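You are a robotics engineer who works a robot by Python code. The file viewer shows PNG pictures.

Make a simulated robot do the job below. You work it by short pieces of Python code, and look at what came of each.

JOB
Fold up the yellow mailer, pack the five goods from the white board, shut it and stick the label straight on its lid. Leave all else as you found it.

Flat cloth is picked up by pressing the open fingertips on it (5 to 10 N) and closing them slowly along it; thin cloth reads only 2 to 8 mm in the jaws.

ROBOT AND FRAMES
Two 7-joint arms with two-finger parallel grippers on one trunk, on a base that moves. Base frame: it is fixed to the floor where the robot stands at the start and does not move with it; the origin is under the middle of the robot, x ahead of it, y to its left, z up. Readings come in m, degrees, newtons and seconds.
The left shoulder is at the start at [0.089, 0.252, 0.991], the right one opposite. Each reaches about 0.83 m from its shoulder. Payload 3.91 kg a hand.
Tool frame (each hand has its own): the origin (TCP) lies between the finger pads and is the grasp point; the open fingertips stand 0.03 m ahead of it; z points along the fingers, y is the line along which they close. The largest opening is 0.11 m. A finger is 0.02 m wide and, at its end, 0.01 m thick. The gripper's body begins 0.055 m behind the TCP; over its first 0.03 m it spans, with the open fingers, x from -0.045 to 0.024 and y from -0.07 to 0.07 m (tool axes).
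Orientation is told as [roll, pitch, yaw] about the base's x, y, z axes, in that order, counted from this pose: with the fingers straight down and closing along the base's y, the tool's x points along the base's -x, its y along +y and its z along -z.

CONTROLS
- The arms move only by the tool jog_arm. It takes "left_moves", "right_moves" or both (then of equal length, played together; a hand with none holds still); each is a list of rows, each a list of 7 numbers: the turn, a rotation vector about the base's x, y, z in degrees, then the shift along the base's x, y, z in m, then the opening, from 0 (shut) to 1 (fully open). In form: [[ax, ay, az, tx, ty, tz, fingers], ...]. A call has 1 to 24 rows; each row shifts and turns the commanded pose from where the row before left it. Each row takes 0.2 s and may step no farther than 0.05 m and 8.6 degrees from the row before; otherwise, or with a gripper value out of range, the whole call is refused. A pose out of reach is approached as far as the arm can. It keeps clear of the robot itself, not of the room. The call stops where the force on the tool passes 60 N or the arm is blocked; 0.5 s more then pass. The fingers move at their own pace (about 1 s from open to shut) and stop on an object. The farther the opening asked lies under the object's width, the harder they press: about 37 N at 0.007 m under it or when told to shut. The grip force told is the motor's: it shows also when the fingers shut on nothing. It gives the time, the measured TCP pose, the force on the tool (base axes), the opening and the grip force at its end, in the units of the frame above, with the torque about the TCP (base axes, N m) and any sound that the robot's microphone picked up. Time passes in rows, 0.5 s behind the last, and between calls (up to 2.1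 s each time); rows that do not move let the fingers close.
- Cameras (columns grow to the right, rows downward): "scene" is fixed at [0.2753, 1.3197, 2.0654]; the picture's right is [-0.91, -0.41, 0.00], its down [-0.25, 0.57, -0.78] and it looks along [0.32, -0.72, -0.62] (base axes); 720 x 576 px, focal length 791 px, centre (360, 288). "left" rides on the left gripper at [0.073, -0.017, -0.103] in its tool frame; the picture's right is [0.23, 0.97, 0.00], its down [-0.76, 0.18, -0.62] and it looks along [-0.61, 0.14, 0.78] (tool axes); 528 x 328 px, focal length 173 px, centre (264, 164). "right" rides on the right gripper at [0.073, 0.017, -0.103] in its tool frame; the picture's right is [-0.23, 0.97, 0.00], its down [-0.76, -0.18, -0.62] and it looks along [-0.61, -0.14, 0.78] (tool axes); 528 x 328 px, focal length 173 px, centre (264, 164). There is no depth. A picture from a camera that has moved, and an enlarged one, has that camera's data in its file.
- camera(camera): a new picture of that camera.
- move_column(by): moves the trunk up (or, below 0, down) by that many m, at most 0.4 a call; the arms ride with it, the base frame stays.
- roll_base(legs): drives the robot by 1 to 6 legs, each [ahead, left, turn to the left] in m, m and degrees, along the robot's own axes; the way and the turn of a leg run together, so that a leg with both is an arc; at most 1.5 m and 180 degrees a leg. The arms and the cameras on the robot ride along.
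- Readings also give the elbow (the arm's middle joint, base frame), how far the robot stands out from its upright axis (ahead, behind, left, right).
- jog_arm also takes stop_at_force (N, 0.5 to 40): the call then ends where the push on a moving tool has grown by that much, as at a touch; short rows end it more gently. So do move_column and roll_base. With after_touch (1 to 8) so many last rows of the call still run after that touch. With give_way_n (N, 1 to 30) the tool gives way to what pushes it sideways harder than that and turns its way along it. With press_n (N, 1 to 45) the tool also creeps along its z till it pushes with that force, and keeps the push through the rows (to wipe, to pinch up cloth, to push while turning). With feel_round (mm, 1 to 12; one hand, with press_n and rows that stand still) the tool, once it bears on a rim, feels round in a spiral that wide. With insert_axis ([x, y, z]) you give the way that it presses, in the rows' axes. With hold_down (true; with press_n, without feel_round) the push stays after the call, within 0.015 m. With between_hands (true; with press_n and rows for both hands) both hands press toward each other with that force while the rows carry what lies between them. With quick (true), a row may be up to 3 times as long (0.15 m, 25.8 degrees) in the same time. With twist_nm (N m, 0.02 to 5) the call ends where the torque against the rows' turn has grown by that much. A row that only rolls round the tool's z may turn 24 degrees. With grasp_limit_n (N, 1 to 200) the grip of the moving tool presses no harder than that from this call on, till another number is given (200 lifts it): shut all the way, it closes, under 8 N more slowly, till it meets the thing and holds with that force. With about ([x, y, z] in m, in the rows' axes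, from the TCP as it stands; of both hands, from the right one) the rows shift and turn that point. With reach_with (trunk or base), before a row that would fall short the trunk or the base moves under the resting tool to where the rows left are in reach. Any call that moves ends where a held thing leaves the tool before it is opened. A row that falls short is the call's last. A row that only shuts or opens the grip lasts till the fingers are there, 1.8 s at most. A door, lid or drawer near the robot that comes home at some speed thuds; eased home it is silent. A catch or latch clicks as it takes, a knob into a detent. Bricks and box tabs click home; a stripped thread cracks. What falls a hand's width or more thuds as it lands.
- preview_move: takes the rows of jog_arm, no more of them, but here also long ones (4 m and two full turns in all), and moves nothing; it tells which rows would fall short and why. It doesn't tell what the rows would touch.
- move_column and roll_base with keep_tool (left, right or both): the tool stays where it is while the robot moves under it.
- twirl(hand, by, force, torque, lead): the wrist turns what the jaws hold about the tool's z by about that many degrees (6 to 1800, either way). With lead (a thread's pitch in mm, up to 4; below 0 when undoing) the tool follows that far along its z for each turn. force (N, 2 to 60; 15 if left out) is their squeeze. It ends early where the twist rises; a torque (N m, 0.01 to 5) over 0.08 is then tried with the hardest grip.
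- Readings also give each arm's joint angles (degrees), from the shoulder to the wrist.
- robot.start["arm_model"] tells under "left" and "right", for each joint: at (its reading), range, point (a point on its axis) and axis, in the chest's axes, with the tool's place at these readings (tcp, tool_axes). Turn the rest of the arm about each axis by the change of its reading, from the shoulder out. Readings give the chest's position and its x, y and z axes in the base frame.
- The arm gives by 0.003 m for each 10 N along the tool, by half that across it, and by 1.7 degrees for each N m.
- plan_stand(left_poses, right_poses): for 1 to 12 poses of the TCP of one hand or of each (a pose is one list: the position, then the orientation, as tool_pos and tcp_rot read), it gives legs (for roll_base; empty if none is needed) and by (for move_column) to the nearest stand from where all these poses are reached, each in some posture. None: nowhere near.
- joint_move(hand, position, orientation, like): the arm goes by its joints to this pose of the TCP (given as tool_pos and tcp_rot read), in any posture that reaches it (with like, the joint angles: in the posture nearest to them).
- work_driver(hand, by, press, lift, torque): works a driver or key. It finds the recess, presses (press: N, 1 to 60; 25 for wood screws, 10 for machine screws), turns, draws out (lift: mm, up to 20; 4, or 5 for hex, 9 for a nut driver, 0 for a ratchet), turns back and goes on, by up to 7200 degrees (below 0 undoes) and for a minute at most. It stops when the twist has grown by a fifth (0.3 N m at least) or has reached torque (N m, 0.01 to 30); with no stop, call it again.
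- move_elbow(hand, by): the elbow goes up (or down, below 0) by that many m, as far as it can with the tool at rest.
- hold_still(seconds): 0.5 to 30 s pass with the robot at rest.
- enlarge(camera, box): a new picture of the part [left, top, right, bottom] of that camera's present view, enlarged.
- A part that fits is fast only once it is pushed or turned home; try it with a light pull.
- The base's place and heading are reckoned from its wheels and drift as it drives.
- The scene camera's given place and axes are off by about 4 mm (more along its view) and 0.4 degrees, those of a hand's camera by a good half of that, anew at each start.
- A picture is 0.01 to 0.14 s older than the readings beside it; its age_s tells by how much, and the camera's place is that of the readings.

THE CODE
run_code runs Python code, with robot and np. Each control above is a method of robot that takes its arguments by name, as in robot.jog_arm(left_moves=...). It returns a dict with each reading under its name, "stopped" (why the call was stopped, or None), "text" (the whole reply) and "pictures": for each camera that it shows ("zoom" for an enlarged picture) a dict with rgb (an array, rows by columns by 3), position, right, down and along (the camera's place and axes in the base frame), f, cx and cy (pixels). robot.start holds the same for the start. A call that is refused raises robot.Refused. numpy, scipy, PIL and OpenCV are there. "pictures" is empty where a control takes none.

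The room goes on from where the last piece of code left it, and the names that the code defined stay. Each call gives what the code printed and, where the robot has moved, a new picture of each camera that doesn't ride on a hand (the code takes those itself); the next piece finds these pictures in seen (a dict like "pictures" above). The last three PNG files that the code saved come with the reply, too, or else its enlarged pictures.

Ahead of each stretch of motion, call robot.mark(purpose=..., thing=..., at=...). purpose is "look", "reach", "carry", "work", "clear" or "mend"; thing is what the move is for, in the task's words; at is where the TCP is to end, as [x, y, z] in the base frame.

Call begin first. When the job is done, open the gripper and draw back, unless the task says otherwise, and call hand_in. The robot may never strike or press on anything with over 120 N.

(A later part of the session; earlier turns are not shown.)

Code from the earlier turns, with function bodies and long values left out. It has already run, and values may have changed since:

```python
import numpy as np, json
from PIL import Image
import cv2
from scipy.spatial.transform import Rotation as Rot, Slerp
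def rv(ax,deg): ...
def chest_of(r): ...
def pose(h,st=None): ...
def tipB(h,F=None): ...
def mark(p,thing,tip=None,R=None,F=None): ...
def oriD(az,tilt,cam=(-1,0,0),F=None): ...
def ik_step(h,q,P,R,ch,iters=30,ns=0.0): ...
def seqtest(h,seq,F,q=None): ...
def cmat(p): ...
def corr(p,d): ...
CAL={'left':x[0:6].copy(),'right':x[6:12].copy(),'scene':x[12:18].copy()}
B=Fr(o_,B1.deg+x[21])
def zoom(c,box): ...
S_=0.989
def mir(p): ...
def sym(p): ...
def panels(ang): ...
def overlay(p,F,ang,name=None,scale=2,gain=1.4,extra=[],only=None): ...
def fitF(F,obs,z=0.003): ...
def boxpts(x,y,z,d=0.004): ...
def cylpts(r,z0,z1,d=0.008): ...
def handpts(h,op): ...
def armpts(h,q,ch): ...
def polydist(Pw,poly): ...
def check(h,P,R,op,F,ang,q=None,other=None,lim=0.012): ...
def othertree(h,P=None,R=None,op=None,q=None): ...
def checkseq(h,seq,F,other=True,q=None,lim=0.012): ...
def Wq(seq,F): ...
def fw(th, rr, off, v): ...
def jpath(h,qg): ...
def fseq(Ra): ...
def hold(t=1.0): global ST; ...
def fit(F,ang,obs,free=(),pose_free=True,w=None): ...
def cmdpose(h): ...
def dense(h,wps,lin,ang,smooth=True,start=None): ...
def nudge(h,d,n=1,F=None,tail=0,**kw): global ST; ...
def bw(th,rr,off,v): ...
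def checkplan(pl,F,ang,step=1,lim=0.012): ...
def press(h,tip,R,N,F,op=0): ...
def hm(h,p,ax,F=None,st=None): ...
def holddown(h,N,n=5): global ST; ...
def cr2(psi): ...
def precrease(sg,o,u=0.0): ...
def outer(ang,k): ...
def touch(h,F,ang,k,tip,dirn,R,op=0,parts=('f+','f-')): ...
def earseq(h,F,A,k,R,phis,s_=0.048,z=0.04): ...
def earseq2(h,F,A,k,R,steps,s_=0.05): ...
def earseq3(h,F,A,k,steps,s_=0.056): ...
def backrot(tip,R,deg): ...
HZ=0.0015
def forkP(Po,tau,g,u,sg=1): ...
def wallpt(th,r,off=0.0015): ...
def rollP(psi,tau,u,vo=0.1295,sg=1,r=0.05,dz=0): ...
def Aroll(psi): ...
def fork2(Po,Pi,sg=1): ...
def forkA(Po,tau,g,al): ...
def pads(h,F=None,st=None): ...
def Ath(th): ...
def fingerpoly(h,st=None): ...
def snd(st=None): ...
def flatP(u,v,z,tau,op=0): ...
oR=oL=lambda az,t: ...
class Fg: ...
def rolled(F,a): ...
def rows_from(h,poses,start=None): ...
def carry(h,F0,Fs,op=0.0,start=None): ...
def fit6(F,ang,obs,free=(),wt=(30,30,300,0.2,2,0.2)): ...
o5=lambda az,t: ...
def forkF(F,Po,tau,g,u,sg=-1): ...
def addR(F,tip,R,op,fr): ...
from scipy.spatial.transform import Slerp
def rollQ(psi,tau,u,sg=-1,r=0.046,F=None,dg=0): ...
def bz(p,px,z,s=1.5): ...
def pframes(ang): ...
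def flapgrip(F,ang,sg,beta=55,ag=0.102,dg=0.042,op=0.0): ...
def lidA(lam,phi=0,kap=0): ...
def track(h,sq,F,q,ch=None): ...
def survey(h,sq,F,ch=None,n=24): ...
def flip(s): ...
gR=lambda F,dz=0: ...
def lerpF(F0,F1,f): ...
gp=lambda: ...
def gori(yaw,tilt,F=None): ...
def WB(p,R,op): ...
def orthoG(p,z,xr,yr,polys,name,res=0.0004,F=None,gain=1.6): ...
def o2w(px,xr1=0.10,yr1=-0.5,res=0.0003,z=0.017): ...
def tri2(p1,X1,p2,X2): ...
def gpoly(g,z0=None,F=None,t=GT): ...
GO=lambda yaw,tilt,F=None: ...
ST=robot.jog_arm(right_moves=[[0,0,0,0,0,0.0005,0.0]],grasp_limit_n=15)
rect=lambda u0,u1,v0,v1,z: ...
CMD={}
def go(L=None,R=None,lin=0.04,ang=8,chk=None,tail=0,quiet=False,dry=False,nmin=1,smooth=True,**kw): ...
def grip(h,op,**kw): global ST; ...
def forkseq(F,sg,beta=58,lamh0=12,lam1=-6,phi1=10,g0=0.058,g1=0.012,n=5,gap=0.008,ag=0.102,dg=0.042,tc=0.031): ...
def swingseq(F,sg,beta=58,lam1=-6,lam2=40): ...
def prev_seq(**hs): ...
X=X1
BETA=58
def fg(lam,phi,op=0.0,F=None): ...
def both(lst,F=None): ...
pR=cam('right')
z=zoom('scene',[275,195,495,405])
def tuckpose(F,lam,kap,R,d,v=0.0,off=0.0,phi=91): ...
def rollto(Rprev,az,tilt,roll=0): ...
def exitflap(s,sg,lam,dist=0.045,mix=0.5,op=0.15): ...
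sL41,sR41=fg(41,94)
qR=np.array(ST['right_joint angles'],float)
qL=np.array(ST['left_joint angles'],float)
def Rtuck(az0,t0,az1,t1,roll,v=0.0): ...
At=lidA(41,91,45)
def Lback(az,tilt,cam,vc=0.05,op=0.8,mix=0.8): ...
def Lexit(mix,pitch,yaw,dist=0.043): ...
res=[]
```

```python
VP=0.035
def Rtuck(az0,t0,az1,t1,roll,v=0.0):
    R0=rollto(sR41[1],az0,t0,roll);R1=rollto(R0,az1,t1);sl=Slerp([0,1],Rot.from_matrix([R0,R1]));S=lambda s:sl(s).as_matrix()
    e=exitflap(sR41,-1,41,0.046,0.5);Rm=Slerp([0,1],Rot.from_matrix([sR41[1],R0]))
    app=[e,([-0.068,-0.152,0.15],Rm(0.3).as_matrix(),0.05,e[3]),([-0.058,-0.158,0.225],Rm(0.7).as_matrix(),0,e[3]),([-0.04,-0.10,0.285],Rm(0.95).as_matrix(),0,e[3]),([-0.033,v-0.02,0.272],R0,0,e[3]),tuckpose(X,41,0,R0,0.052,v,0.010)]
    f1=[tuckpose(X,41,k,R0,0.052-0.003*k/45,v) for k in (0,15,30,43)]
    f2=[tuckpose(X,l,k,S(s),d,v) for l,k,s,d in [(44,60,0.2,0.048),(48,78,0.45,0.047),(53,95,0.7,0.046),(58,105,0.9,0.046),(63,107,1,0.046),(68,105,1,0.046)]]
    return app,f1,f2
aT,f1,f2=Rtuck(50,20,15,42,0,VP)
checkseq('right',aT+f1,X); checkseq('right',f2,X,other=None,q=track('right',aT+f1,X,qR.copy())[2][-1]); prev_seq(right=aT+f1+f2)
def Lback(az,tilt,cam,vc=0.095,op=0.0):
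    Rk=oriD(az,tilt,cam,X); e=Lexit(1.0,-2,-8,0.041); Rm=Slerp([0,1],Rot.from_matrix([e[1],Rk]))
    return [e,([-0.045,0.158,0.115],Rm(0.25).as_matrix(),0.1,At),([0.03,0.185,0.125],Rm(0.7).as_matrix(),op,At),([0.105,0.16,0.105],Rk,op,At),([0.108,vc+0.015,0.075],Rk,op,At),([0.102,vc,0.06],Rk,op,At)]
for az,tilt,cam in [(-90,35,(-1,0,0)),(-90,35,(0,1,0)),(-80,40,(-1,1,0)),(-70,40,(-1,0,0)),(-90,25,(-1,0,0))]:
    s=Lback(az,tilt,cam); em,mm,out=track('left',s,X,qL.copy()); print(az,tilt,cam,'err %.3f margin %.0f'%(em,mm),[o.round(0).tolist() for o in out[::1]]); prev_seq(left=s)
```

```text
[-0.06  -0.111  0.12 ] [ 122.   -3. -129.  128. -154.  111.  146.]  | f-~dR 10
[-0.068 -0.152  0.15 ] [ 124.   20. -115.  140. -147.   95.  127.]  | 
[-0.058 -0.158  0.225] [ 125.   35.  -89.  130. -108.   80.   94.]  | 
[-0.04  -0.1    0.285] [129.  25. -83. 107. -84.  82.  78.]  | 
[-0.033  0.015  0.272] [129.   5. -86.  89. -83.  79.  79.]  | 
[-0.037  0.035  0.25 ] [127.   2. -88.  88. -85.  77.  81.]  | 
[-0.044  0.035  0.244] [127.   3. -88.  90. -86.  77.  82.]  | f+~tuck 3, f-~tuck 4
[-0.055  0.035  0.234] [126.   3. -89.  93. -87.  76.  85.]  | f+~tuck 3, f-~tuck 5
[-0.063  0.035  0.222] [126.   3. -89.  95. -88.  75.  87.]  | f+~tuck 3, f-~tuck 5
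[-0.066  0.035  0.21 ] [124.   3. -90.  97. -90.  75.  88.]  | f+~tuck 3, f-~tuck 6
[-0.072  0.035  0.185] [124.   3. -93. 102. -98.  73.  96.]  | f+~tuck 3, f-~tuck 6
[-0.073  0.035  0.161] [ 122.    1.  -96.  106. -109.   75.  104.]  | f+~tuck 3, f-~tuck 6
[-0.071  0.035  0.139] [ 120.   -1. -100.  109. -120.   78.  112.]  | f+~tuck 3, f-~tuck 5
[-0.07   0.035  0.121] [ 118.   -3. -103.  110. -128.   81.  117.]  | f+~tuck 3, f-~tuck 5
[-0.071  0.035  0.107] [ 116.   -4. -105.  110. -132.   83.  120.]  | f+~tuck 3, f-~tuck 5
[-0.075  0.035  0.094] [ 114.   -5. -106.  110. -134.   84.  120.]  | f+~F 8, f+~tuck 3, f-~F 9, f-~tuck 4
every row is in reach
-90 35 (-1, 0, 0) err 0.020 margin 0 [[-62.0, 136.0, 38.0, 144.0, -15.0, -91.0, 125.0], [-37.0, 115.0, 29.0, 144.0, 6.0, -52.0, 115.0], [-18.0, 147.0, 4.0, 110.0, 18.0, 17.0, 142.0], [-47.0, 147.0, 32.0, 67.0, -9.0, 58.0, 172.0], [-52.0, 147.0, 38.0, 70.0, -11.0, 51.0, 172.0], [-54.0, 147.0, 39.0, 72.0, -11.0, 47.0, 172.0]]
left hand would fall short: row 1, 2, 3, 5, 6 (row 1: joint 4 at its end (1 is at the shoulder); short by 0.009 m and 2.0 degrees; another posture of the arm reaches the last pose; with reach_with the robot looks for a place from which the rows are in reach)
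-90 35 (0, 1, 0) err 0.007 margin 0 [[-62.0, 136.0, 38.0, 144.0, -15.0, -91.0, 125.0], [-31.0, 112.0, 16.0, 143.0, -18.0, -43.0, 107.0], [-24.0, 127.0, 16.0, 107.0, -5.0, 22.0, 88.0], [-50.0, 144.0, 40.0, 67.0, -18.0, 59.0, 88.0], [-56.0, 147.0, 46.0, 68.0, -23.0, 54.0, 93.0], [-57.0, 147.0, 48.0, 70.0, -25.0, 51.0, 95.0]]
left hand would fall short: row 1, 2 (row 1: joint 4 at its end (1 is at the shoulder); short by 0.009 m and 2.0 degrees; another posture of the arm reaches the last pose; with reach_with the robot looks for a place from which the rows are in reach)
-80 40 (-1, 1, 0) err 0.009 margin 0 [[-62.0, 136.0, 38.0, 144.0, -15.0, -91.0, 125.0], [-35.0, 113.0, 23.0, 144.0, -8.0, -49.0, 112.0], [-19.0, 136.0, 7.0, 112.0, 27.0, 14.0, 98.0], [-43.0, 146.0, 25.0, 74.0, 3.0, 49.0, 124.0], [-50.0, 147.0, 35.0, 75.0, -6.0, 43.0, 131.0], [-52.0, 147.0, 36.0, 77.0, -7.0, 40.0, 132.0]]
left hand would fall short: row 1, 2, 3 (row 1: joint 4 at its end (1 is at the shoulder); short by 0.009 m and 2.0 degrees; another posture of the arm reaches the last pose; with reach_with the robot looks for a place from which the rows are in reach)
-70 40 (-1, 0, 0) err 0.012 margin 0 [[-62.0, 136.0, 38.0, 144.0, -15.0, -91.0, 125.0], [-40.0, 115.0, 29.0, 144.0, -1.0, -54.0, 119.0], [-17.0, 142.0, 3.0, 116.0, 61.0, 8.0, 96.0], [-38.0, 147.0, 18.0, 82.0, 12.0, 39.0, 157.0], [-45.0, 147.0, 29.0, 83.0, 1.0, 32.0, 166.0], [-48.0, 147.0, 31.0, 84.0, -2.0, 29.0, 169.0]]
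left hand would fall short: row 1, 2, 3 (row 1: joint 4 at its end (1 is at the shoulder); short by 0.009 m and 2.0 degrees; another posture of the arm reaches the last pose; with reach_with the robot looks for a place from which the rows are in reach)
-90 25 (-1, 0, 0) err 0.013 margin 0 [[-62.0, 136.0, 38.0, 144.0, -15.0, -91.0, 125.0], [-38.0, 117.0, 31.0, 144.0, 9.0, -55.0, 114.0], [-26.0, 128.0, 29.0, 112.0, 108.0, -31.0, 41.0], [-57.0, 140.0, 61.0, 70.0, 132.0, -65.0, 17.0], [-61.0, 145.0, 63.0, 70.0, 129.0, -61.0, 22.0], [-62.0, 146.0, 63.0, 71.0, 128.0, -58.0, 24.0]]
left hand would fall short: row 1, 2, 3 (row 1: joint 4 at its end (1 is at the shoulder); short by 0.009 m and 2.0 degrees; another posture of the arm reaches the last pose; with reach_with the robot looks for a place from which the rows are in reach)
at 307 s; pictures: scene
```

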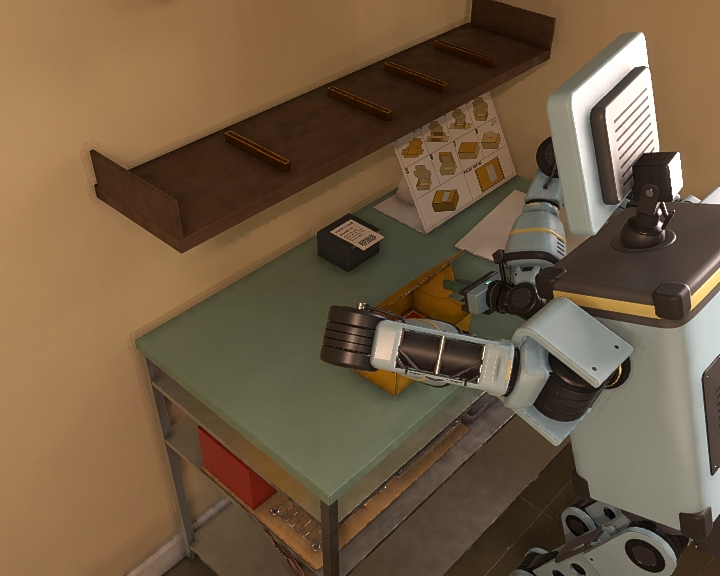

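```python
def Lback(az,tilt,roll,vc=0.098,op=0.0,pitch=3,yaw=-2):
    e=Lexit(1.0,pitch,yaw,0.041); Rk=rollto(e[1],az,tilt,roll); Rm=Slerp([0,1],Rot.from_matrix([e[1],Rk]))
    return [e,([-0.04,0.15,0.107],Rm(0.06).as_matrix(),0.1,At),([0.005,0.172,0.11],Rm(0.25).as_matrix(),op,At),([0.06,0.18,0.105],Rm(0.65).as_matrix(),op,At),([0.108,0.155,0.09],Rk,op,At),([0.112,vc+0.015,0.07],Rk,op,At),([0.105,vc,0.06],Rk,op,At)]
for c in [(-90,40,0),(-90,40,-30),(-75,45,0),(-75,45,-30),(-90,50,0),(-80,35,-30),(-80,35,30)]:
    s=Lback(*c); em,mm,out=track('left',s,X,qL.copy()); print(c,'cam',(X.R.T@s[-1][1][:,0]).round(2),'err %.3f margin %.0f'%(em,mm),[o.round(0).tolist() for o in out[2::2]]); prev_seq(left=s)
```

```text
(-90, 40, 0) cam [-0.88  0.37 -0.31] err 0.001 margin 0 [[-40.0, 119.0, 28.0, 136.0, -7.0, -50.0, 121.0], [-51.0, 147.0, 33.0, 64.0, -4.0, 59.0, 139.0], [-58.0, 147.0, 45.0, 67.0, -15.0, 52.0, 148.0]]
left hand would fall short: row 2 (row 2: joint 4 at its end (1 is at the shoulder); short by 0.011 m and 1.0 degrees; another posture of the arm reaches the last pose; with reach_with the robot looks for a place from which the rows are in reach)
(-90, 40, -30) cam [-1.   -0.02  0.01] err 0.009 margin 0 [[-41.0, 120.0, 31.0, 137.0, 1.0, -54.0, 123.0], [-51.0, 147.0, 32.0, 64.0, -3.0, 59.0, 168.0], [-56.0, 147.0, 41.0, 69.0, -9.0, 51.0, 172.0]]
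left hand would fall short: row 2, 6, 7 (row 2: joint 4 at its end (1 is at the shoulder); short by 0.011 m and 1.0 degrees; another posture of the arm reaches the last pose; with reach_with the robot looks for a place from which the rows are in reach)
(-75, 45, 0) cam [-0.82  0.29 -0.49] err 0.000 margin 0 [[-42.0, 119.0, 28.0, 136.0, -12.0, -53.0, 124.0], [-45.0, 144.0, 24.0, 76.0, 12.0, 44.0, 121.0], [-51.0, 146.0, 33.0, 79.0, 5.0, 35.0, 128.0]]
every row is in reach
(-75, 45, -30) cam [-0.98 -0.08 -0.17] err 0.001 margin 0 [[-43.0, 119.0, 31.0, 137.0, -5.0, -55.0, 126.0], [-44.0, 146.0, 21.0, 76.0, 17.0, 45.0, 148.0], [-50.0, 147.0, 31.0, 79.0, 9.0, 36.0, 155.0]]
left hand would fall short: row 2 (row 2: joint 4 at its end (1 is at the shoulder); short by 0.01 m and 1.0 degrees; another posture of the arm reaches the last pose; with reach_with the robot looks for a place from which the rows are in reach)
(-90, 50, 0) cam [-0.8   0.39 -0.46] err 0.000 margin 0 [[-40.0, 117.0, 26.0, 135.0, -13.0, -47.0, 123.0], [-55.0, 146.0, 33.0, 59.0, 8.0, 64.0, 121.0], [-60.0, 147.0, 42.0, 63.0, 1.0, 56.0, 126.0]]
every row is in reach
(-80, 35, -30) cam [-0.99 -0.13 -0.03] err 0.020 margin 0 [[-42.0, 121.0, 33.0, 137.0, 1.0, -58.0, 124.0], [-44.0, 147.0, 26.0, 74.0, -2.0, 47.0, 172.0], [-50.0, 147.0, 33.0, 78.0, -4.0, 38.0, 172.0]]
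left hand would fall short: row 2, 5, 6, 7 (row 2: joint 4 at its end (1 is at the shoulder); short by 0.01 m and 1.0 degrees; another posture of the arm reaches the last pose; with reach_with the robot looks for a place from which the rows are in reach)
(-80, 35, 30) cam [-0.57  0.64 -0.51] err 0.000 margin 0 [[-40.0, 119.0, 26.0, 136.0, -13.0, -52.0, 118.0], [-46.0, 146.0, 30.0, 74.0, -9.0, 47.0, 117.0], [-52.0, 147.0, 40.0, 76.0, -20.0, 41.0, 127.0]]
every row is in reach
at 307 s; pictures: scene
```

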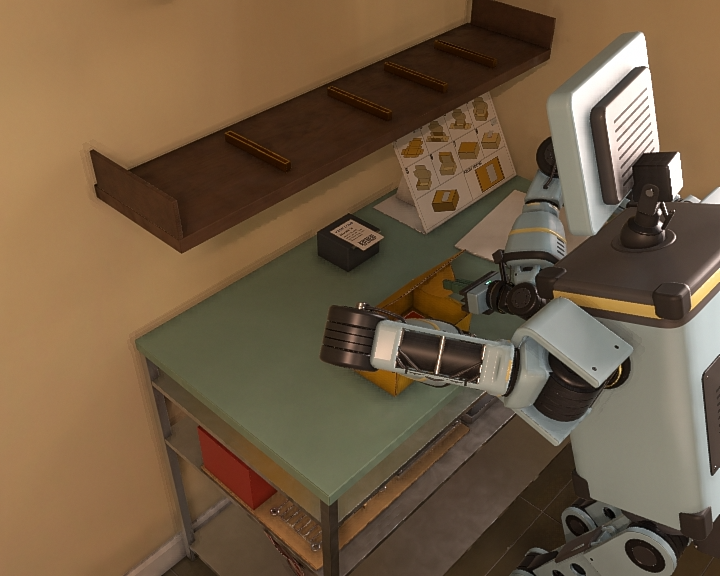

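```python
mark('clear','right dust flap',aT[0][0],aT[0][1],X); grip('right',0.15,grasp_limit_n=200)
print((B.R.T@ST['left_contact_force']).round(1),(B.R.T@ST['right_contact_force']).round(1))
CMD.pop('right',None)
mark('reach','tuck flap of the lid',f1[0][0],f1[0][1],X)
go(R=Wq(aT,X),lin=0.03,chk=lidA(41,91))
Ap=lidA(41,91)
pR=cam('right'); overlay(pR,X,Ap,'r.png',scale=2,gain=1.4)
z=zoom('scene',[275,195,495,405]); overlay(z,X,Ap,'z.png',scale=1.4,gain=1.3)
```

```text
right w 0.0168 gf 0.5 None
[0.3 0.  3.9] [ 0.2  0.3 -0.4]
1 right [-0.051 -0.112  0.121] f+~dR 6, f-~dR 10
2 right [-0.062 -0.115  0.121] f+~dR 12, f-~dR 11
every row is in reach
left tip [-0.11   -0.0181  0.1304] az 3 tilt 73.1 F [ 1.  -0.2  1.8] M [ 0.07 -0.07 -0.04] w 0.0024 gf 17.9 q [-56. 142.  40. 141.  -3. -97. 131.] elb [-0.27  0.22  0.38]
right tip [-0.1298 -0.0976  0.2509] az 51 tilt 19.9 F [ 0.3 -0.1  0.1] M [ 0.01 -0.05  0.  ] w 0.0 gf 28.9 q [ 138.    1. -101.   88.  -72.   65.   78.] elb [-0.24 -0.45  0.48]
t 311.2 stopped None ["right joints allow a turn about the tool's z of: [110.0, -250.0]"]
Traceback (most recent call last):
  File "code180", line 7, in <module>
    pR=cam('right'); overlay(pR,X,Ap,'r.png',scale=2,gain=1.4)
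TypeError: 'tuple' object is not callable
at 311 s; pictures: scene
```

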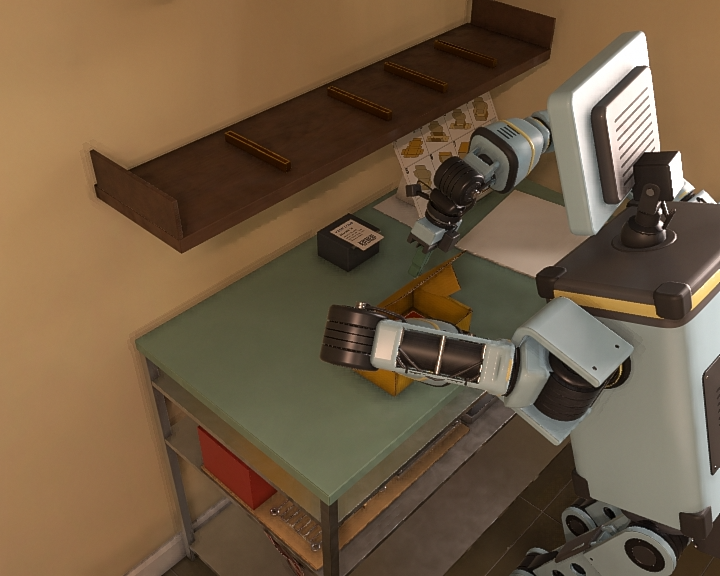

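```python
def cam(c): return corr(robot.camera(camera=c)['pictures'][c],CAL[c])
pR=cam('right'); overlay(pR,X,Ap,'r.png',scale=2,gain=1.4)
pL=cam('left'); overlay(pL,X,Ap,'l.png',scale=2,gain=1.6)
z=zoom('scene',[355,215,495,355]); overlay(z,X,Ap,'z.png',scale=1.4,gain=1.3)
```

```text
at 311 s; pictures: r.png, l.png, z.png
```

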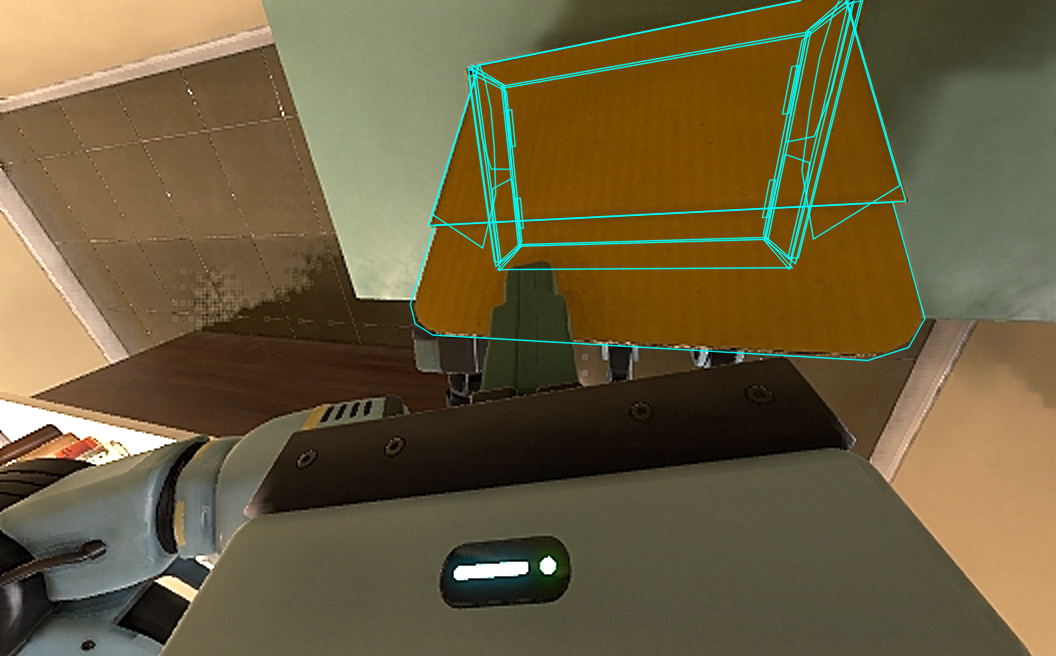

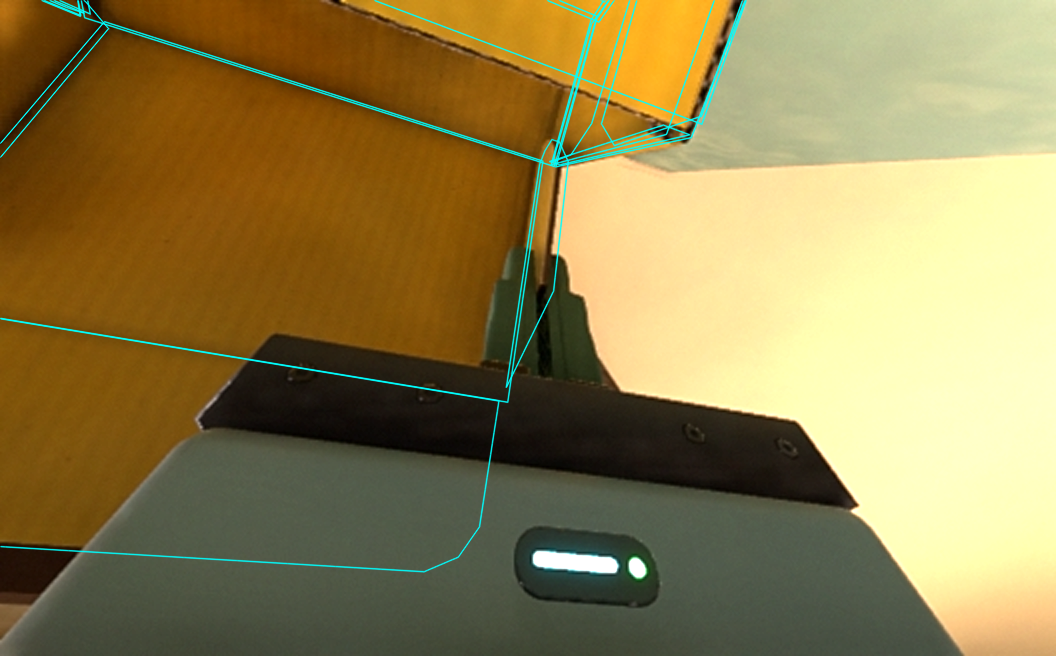

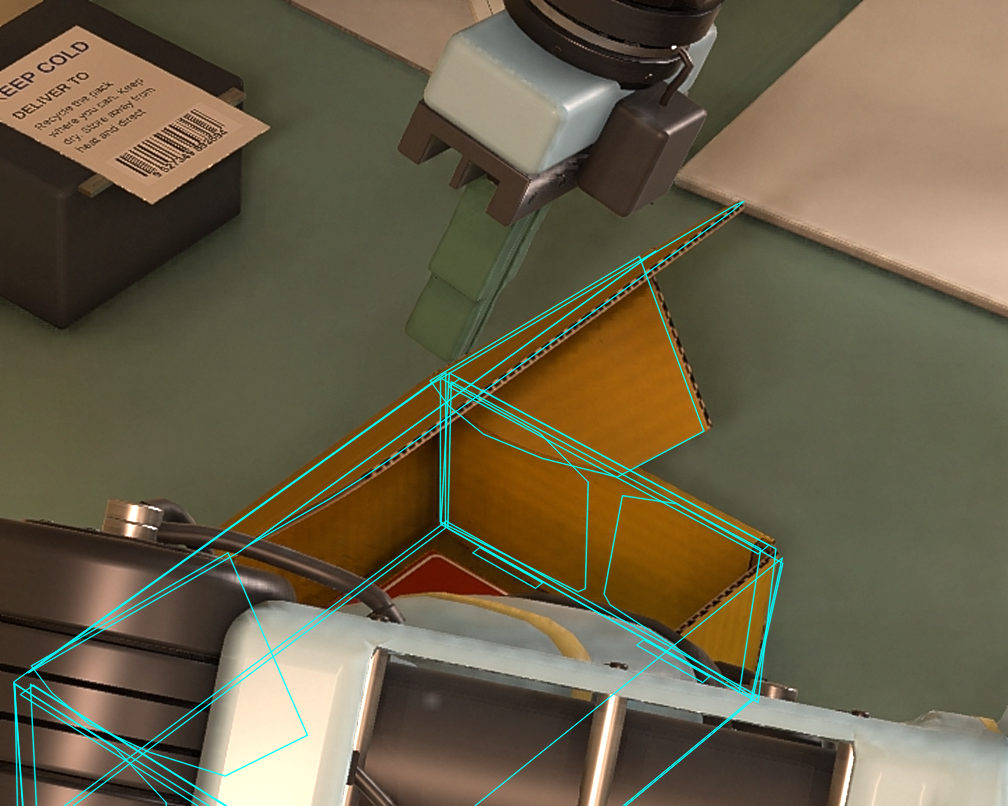

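```python
mark('work','tuck flap of the lid',f2[-1][0],f2[-1][1],X)
go(R=Wq(f1,X),lin=0.008,tail=2)
print(tipB('right',X),np.round(f1[-1][0],4))
Ap=lidA(41,91,43)
pR=cam('right'); overlay(pR,X,Ap,'r.png',scale=2,gain=1.4)
z=zoom('scene',[355,215,495,355]); overlay(z,X,Ap,'z.png',scale=1.4,gain=1.3)
sB=Lback(-78,42,15)
checkseq('left',sB,X); prev_seq(left=sB)
```

```text
every row is in reach
left tip [-0.1087 -0.0186  0.1298] az 3 tilt 73.1 F [-0.9  0.3 -5.6] M [ 0.03 -0.13 -0.05] w 0.0024 gf 18.6 q [-57. 142.  40. 141.  -3. -97. 131.] elb [-0.27  0.22  0.37]
right tip [-0.1584 -0.0964  0.2134] az 51 tilt 20.1 F [ 0.3 -0.1  5.6] M [ 0.01 -0.01 -0.01] w 0.0 gf 28.5 q [ 138.    2. -104.   96.  -77.   60.   86.] elb [-0.25 -0.46  0.48]
t 313.2 stopped None ["right joints allow a turn about the tool's z of: [90.0, -260.0]"]
[-0.0663  0.0371  0.2134] [-0.0664  0.035   0.2096]
[-0.046  0.111  0.103] [ -66.  142.   39.  142.  -15. -104.  130.]  | f+~dL 8, f-~dL 11
[-0.04   0.15   0.107] [-58. 130.  32. 144. -20. -89. 127.]  | 
[0.005 0.172 0.11 ] [-42. 118.  27. 136. -14. -52. 121.]  | 
[0.06  0.18  0.105] [-31. 127.  20. 110.  13.   4. 102.]  | 
[0.108 0.155 0.09 ] [-46. 145.  27.  74.   5.  47. 115.]  | 
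[0.112 0.113 0.07 ] [-52. 146.  35.  74.  -3.  42. 122.]  | f-~Bk 12
[0.105 0.098 0.06 ] [-53. 146.  37.  77.  -5.  39. 123.]  | f+~Bk 11, f+~eBL 10, f-~Bk 1, f-~lid 1, f-~eBL 7, f-~dL 2, f-~sL 8, f-~tL 10, f-~iL 10
every row is in reach
at 313 s; pictures: scene, r.png, z.png
```

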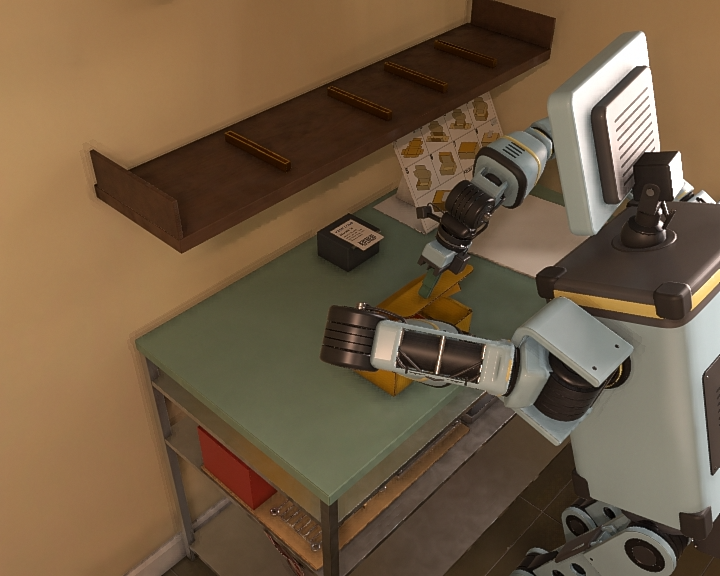

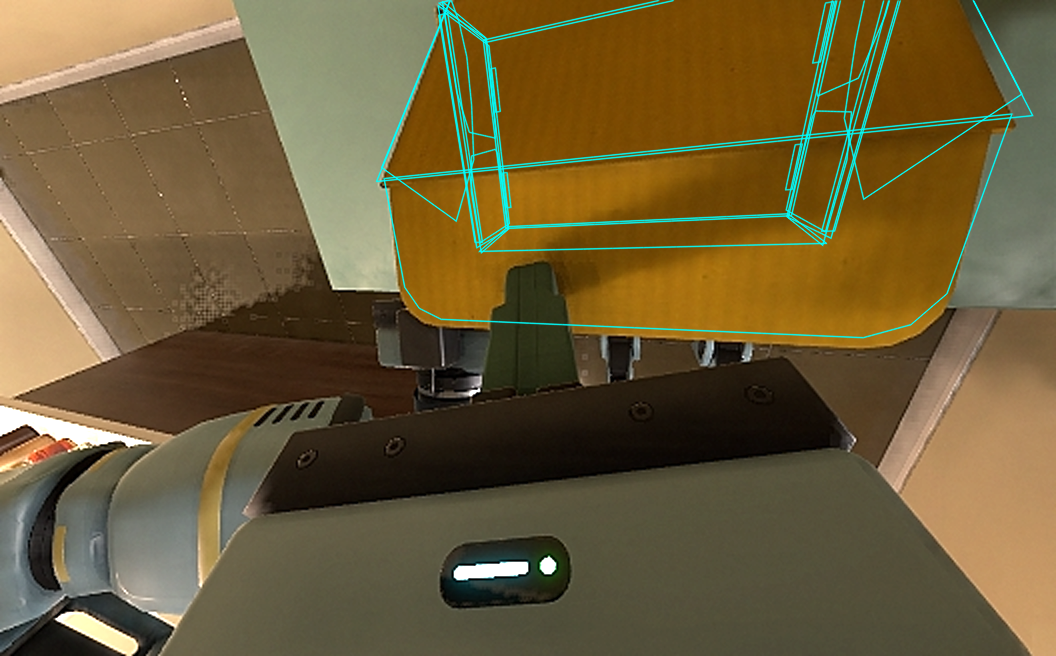

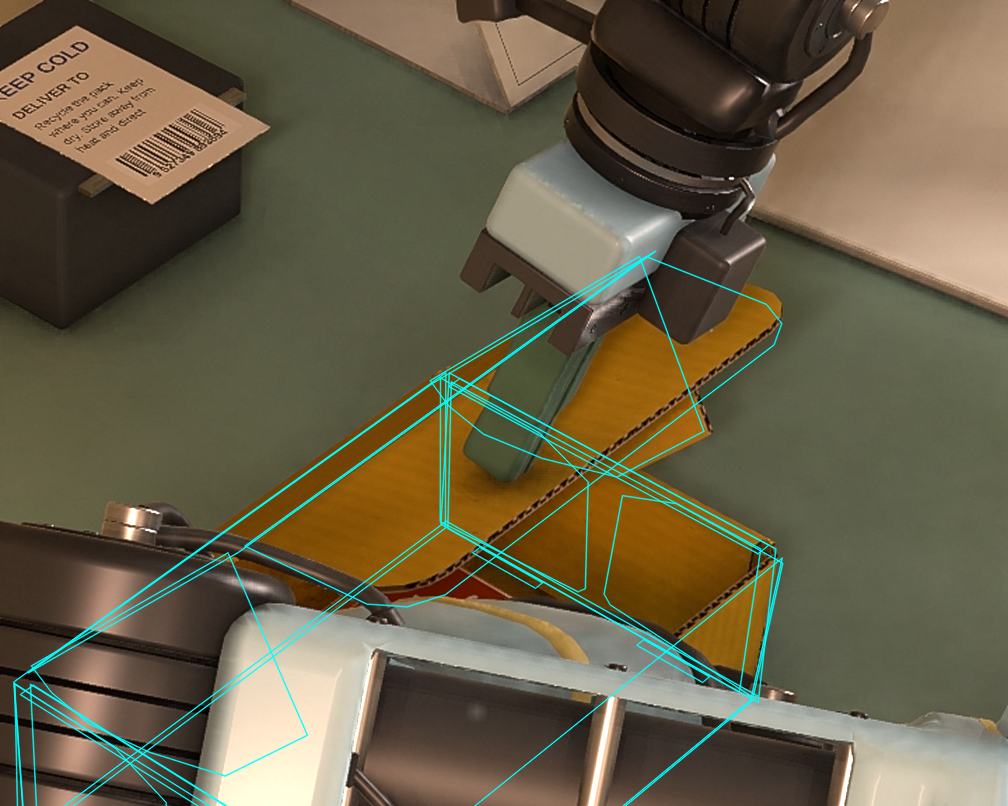

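```python
k=0.5;kz=1/1.4
obs=[('tuck',0,pR,(388*k,188*k)),('tuck',7,pR,(992*k,131*k)),('tuck',3,pR,(436*k,326*k)),('tuck',4,pR,(865*k,348*k)),
     ('tuck',4,z,(779*kz,322*kz)),('dR',5,z,(711*kz,431*kz)),('F',3,z,(776*kz,556*kz))]
X2,A2=fit(X,{**Ap,'F':86},obs,free=('lid','tuck'))
overlay(pR,X2,A2,'r.png',scale=2,gain=1.4,only=['lid','tuck']);overlay(z,X2,A2,'z.png',scale=1.4,gain=1.3)
print(B.l(X.o),X.deg-B.deg)
for kap in (35,42,48,54,60):
    P,R=pose('left'); print(kap,check('left',P,R,0.02,X2,{**A2,'tuck':kap},None,None,0.03).replace('f+~dL','').replace('f-~dL',''))
```

```text
pose [-0.0924 -0.1314  0.8577] {'F': 86, 'Bk': 87, 'lid': 45.3, 'dL': 91, 'eBL': 90, 'eBR': 90, 'tL': 90, 'iL': 90, 'eFL': 90, 'eFR': 90, 'sL': 90, 'tR': 90, 'iR': 90, 'sR': 90, 'tuck': 33.9, 'dR': 91} res mm [-0.4 -0.7  1.  -1.4 -1.4  1.5  1.8  1.6 -0.2  3.8 -2.3  3.8  1.1  0.9]
[-0.0916 -0.1326  0.    ] 0.7398627046665851
35 f+~lid 29,  0, f-~lid 29,  3, body~tuck 3
42 f+~lid 29,  0, f-~lid 29,  3, body~tuck 4
48 f+~lid 29,  0, f-~lid 29, f-~tuck 29,  3, body~tuck 5
54 f+~lid 29, f+~tuck 24,  0, f-~lid 29, f-~tuck 22,  3, body~tuck 2
60 f+~lid 29, f+~tuck 18,  0, f-~lid 29, f-~tuck 15,  3, body~tuck 2
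at 313 s; pictures: r.png, z.png
```

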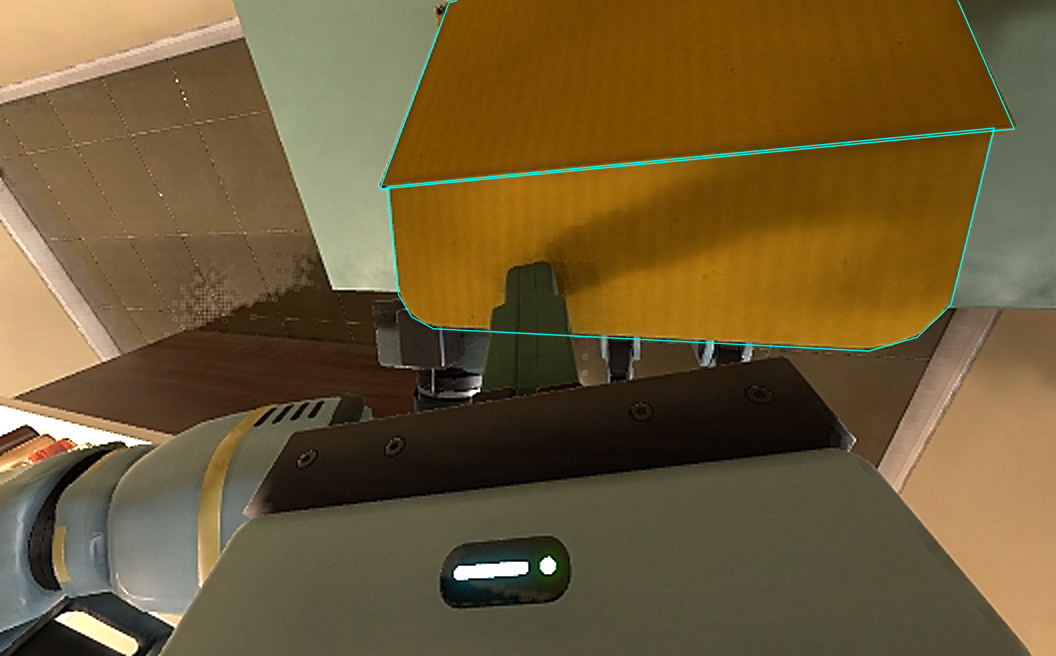

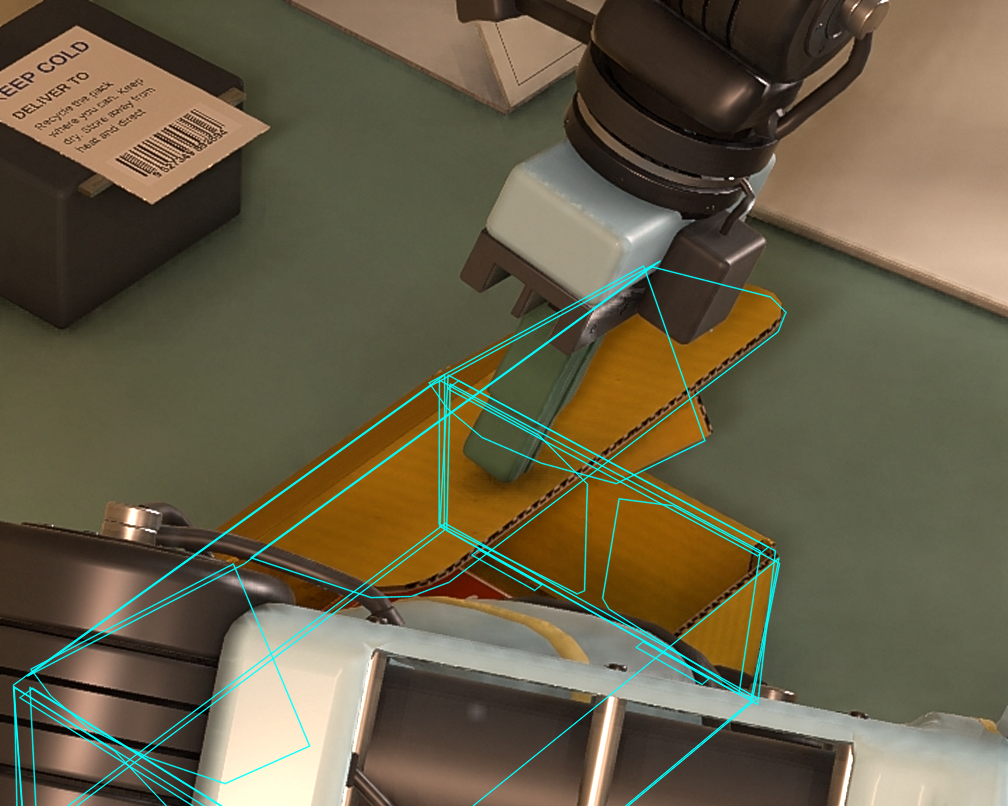

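```python
P,R=pose('left')
def boxedges(lo,hi):
    c=lambda i,j,k:np.array([(lo,hi)[i][0],(lo,hi)[j][1],(lo,hi)[k][2]])@R.T+P
    return [np.array([c(0,0,0),c(0,1,0),c(0,1,1),c(0,0,1)]),np.array([c(0,0,1),c(0,1,1),c(1,1,1),c(1,0,1)])]
ex=boxedges((-.05,-.022,-.112),(-.025,.022,-.07))+boxedges((-.025,-.057,-.078),(.024,.057,-.058))
zr=zoom('right',[170,135,270,205]); overlay(zr,X2,A2,'r.png',scale=2,gain=2.0,only=['tuck'],extra=ex)
Image.fromarray(np.clip(cv2.resize(zr['rgb'],None,fx=2,fy=2,interpolation=cv2.INTER_CUBIC)*2.2,0,255).astype(np.uint8)).save('r0.png')
t=X2.w(panels(A2)['tuck']); print(((t-P)@R).round(4))
zs=zoom('scene',[400,205,480,285]); P,R=pose('right'); ex=boxedges((-.05,-.022,-.112),(-.025,.022,-.07))+boxedges((-.025,-.057,-.078),(.024,.057,-.058)); overlay(zs,X,None,'z.png',scale=1.4,gain=1.6,extra=ex)
```

```text
[[-0.059  -0.0029  0.0051]
 [-0.0561 -0.001  -0.0497]
 [-0.0551 -0.0075 -0.0618]
 [-0.0541 -0.0202 -0.0681]
 [-0.0434 -0.2057 -0.0739]
 [-0.0429 -0.2187 -0.0683]
 [-0.0432 -0.2261 -0.0567]
 [-0.046  -0.2279 -0.0019]]
at 313 s; pictures: r.png, r0.png, z.png
```

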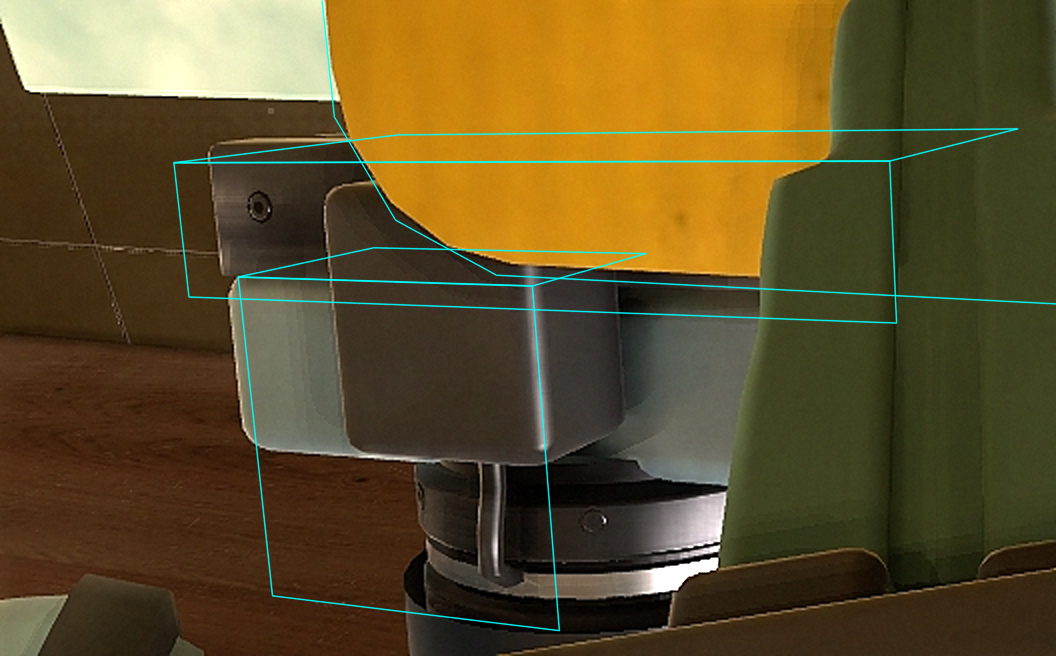

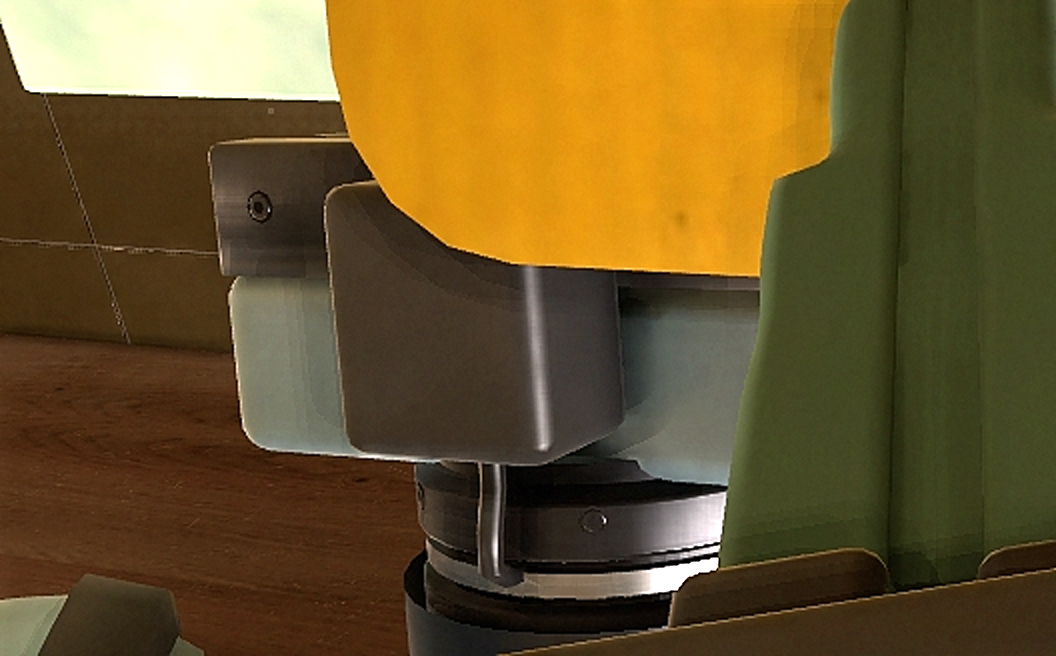

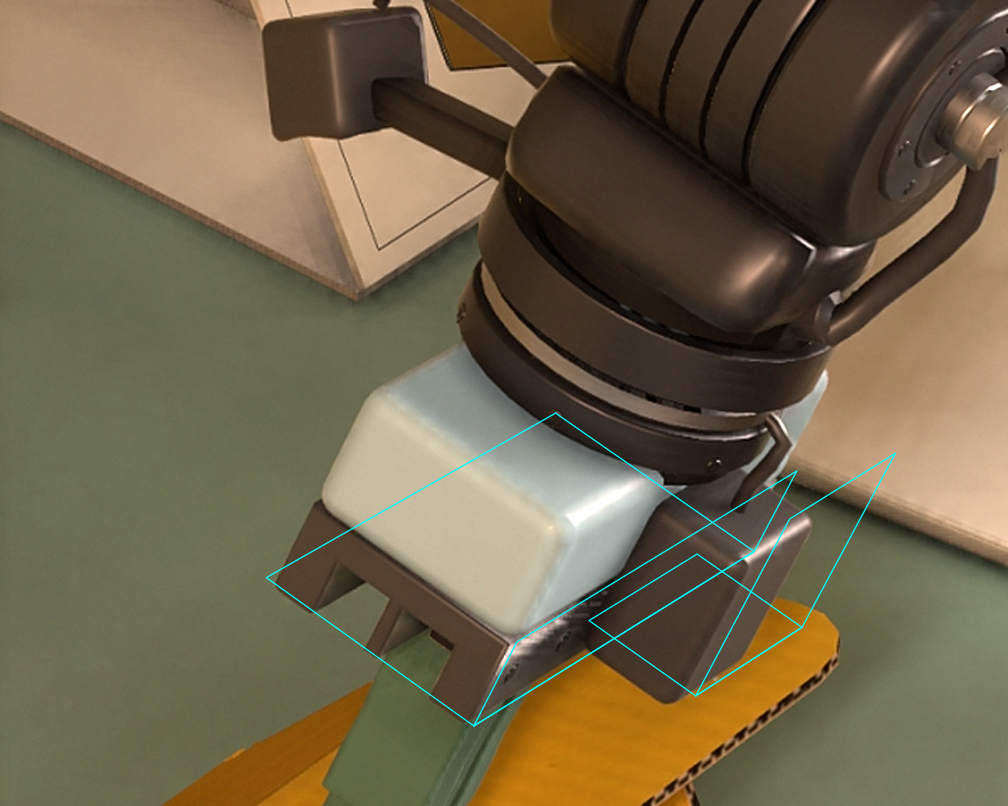

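```python
X=X2
# truer connector in the hand model
_hp_old=handpts
def handpts(h,op):
    o=dict(_hp_old(h,op)); o['body']=np.vstack([o['body'],boxpts((-.045,-.025),(-.022,.014),(-0.10,-0.057),0.004)]); return o
P,R=pose('left'); Rk,tk=pframes(A2)['dL']; print('grip on flap',(Rk.T@(tipB('left',X)-tk)-[0.158,0.117,HZ]).round(4))
s1=flapgrip(X,lidA(42.5,91),1,BETA,ag=0.102,dg=0.044,op=0.12)
s2=flapgrip(X,lidA(44,91),1,BETA+0,ag=0.102,dg=0.060,op=0.12); s2=(s2[0],s1[1],0.12,s2[3])
print(np.round(s1[0],4),np.round(s2[0],4),tipB('left',X))
CMD.pop('left',None)
pl=go(L=Wq([s1,s2],X),lin=0.008,dry=True,chk=lidA(44,91,28))
```

```text
grip on flap [0.1025 0.0394 0.0035]
[-0.0178  0.1164  0.1259] [-0.0304  0.1162  0.1122] [-0.0146  0.113   0.1298]
1 left [-0.017  0.116  0.127] f+~dL 7, f-~dL 4
2 left [-0.021  0.116  0.122] f+~dL 8, f-~dL 5
3 left [-0.025  0.116  0.117] f+~dL 8, f-~dL 5
4 left [-0.03   0.116  0.112] f+~dL 8, f-~dL 5
every row is in reach
NOT RUN
at 313 s; pictures: scene
```

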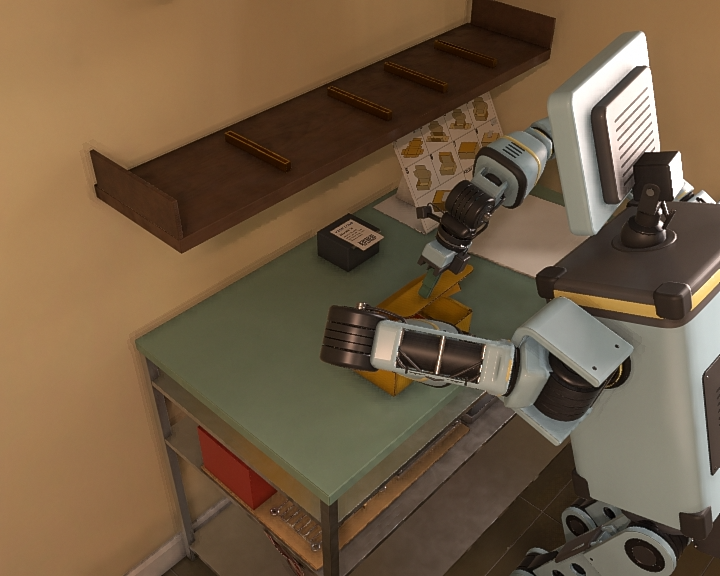

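```python
mark('reach','left dust flap',s2[0],s2[1],X)
grip('left',0.12); print((X.R.T@ST['right_contact_force']).round(1),(X.R.T@ST['left_contact_force']).round(1))
go(L=Wq([s1,s2],X),lin=0.008,tail=2)
Ap=lidA(45,90,25)
pR=cam('right'); overlay(pR,X,Ap,'r.png',scale=2,gain=1.4,only=['lid','tuck'])
pL=cam('left'); overlay(pL,X,Ap,'l.png',scale=2,gain=1.6)
z=zoom('scene',[355,215,495,355]); overlay(z,X,Ap,'z.png',scale=1.4,gain=1.3)
```

```text
left w 0.0136 gf 0.7 None
[-1.4  0.4  3.4] [-0.8  1.  -0.8]
every row is in reach
left tip [-0.1255 -0.016   0.1135] az 2 tilt 74.3 F [-0.6  0.3 -0.7] M [-0.01 -0.03  0.  ] w 0.0134 gf 0.1 q [ -61.  142.   38.  142.   -9. -101.  129.] elb [-0.27  0.22  0.35]
right tip [-0.1587 -0.0985  0.2118] az 51 tilt 19.8 F [-0.1  0.5  1.2] M [0.02 0.01 0.02] w 0.0 gf 28.8 q [ 138.    2. -104.   96.  -76.   60.   86.] elb [-0.24 -0.45  0.48]
t 315.3 stopped None ["left joints allow a turn about the tool's z of: [300.0, -50.0]"]
at 315 s; pictures: scene, r.png, l.png, z.png
```

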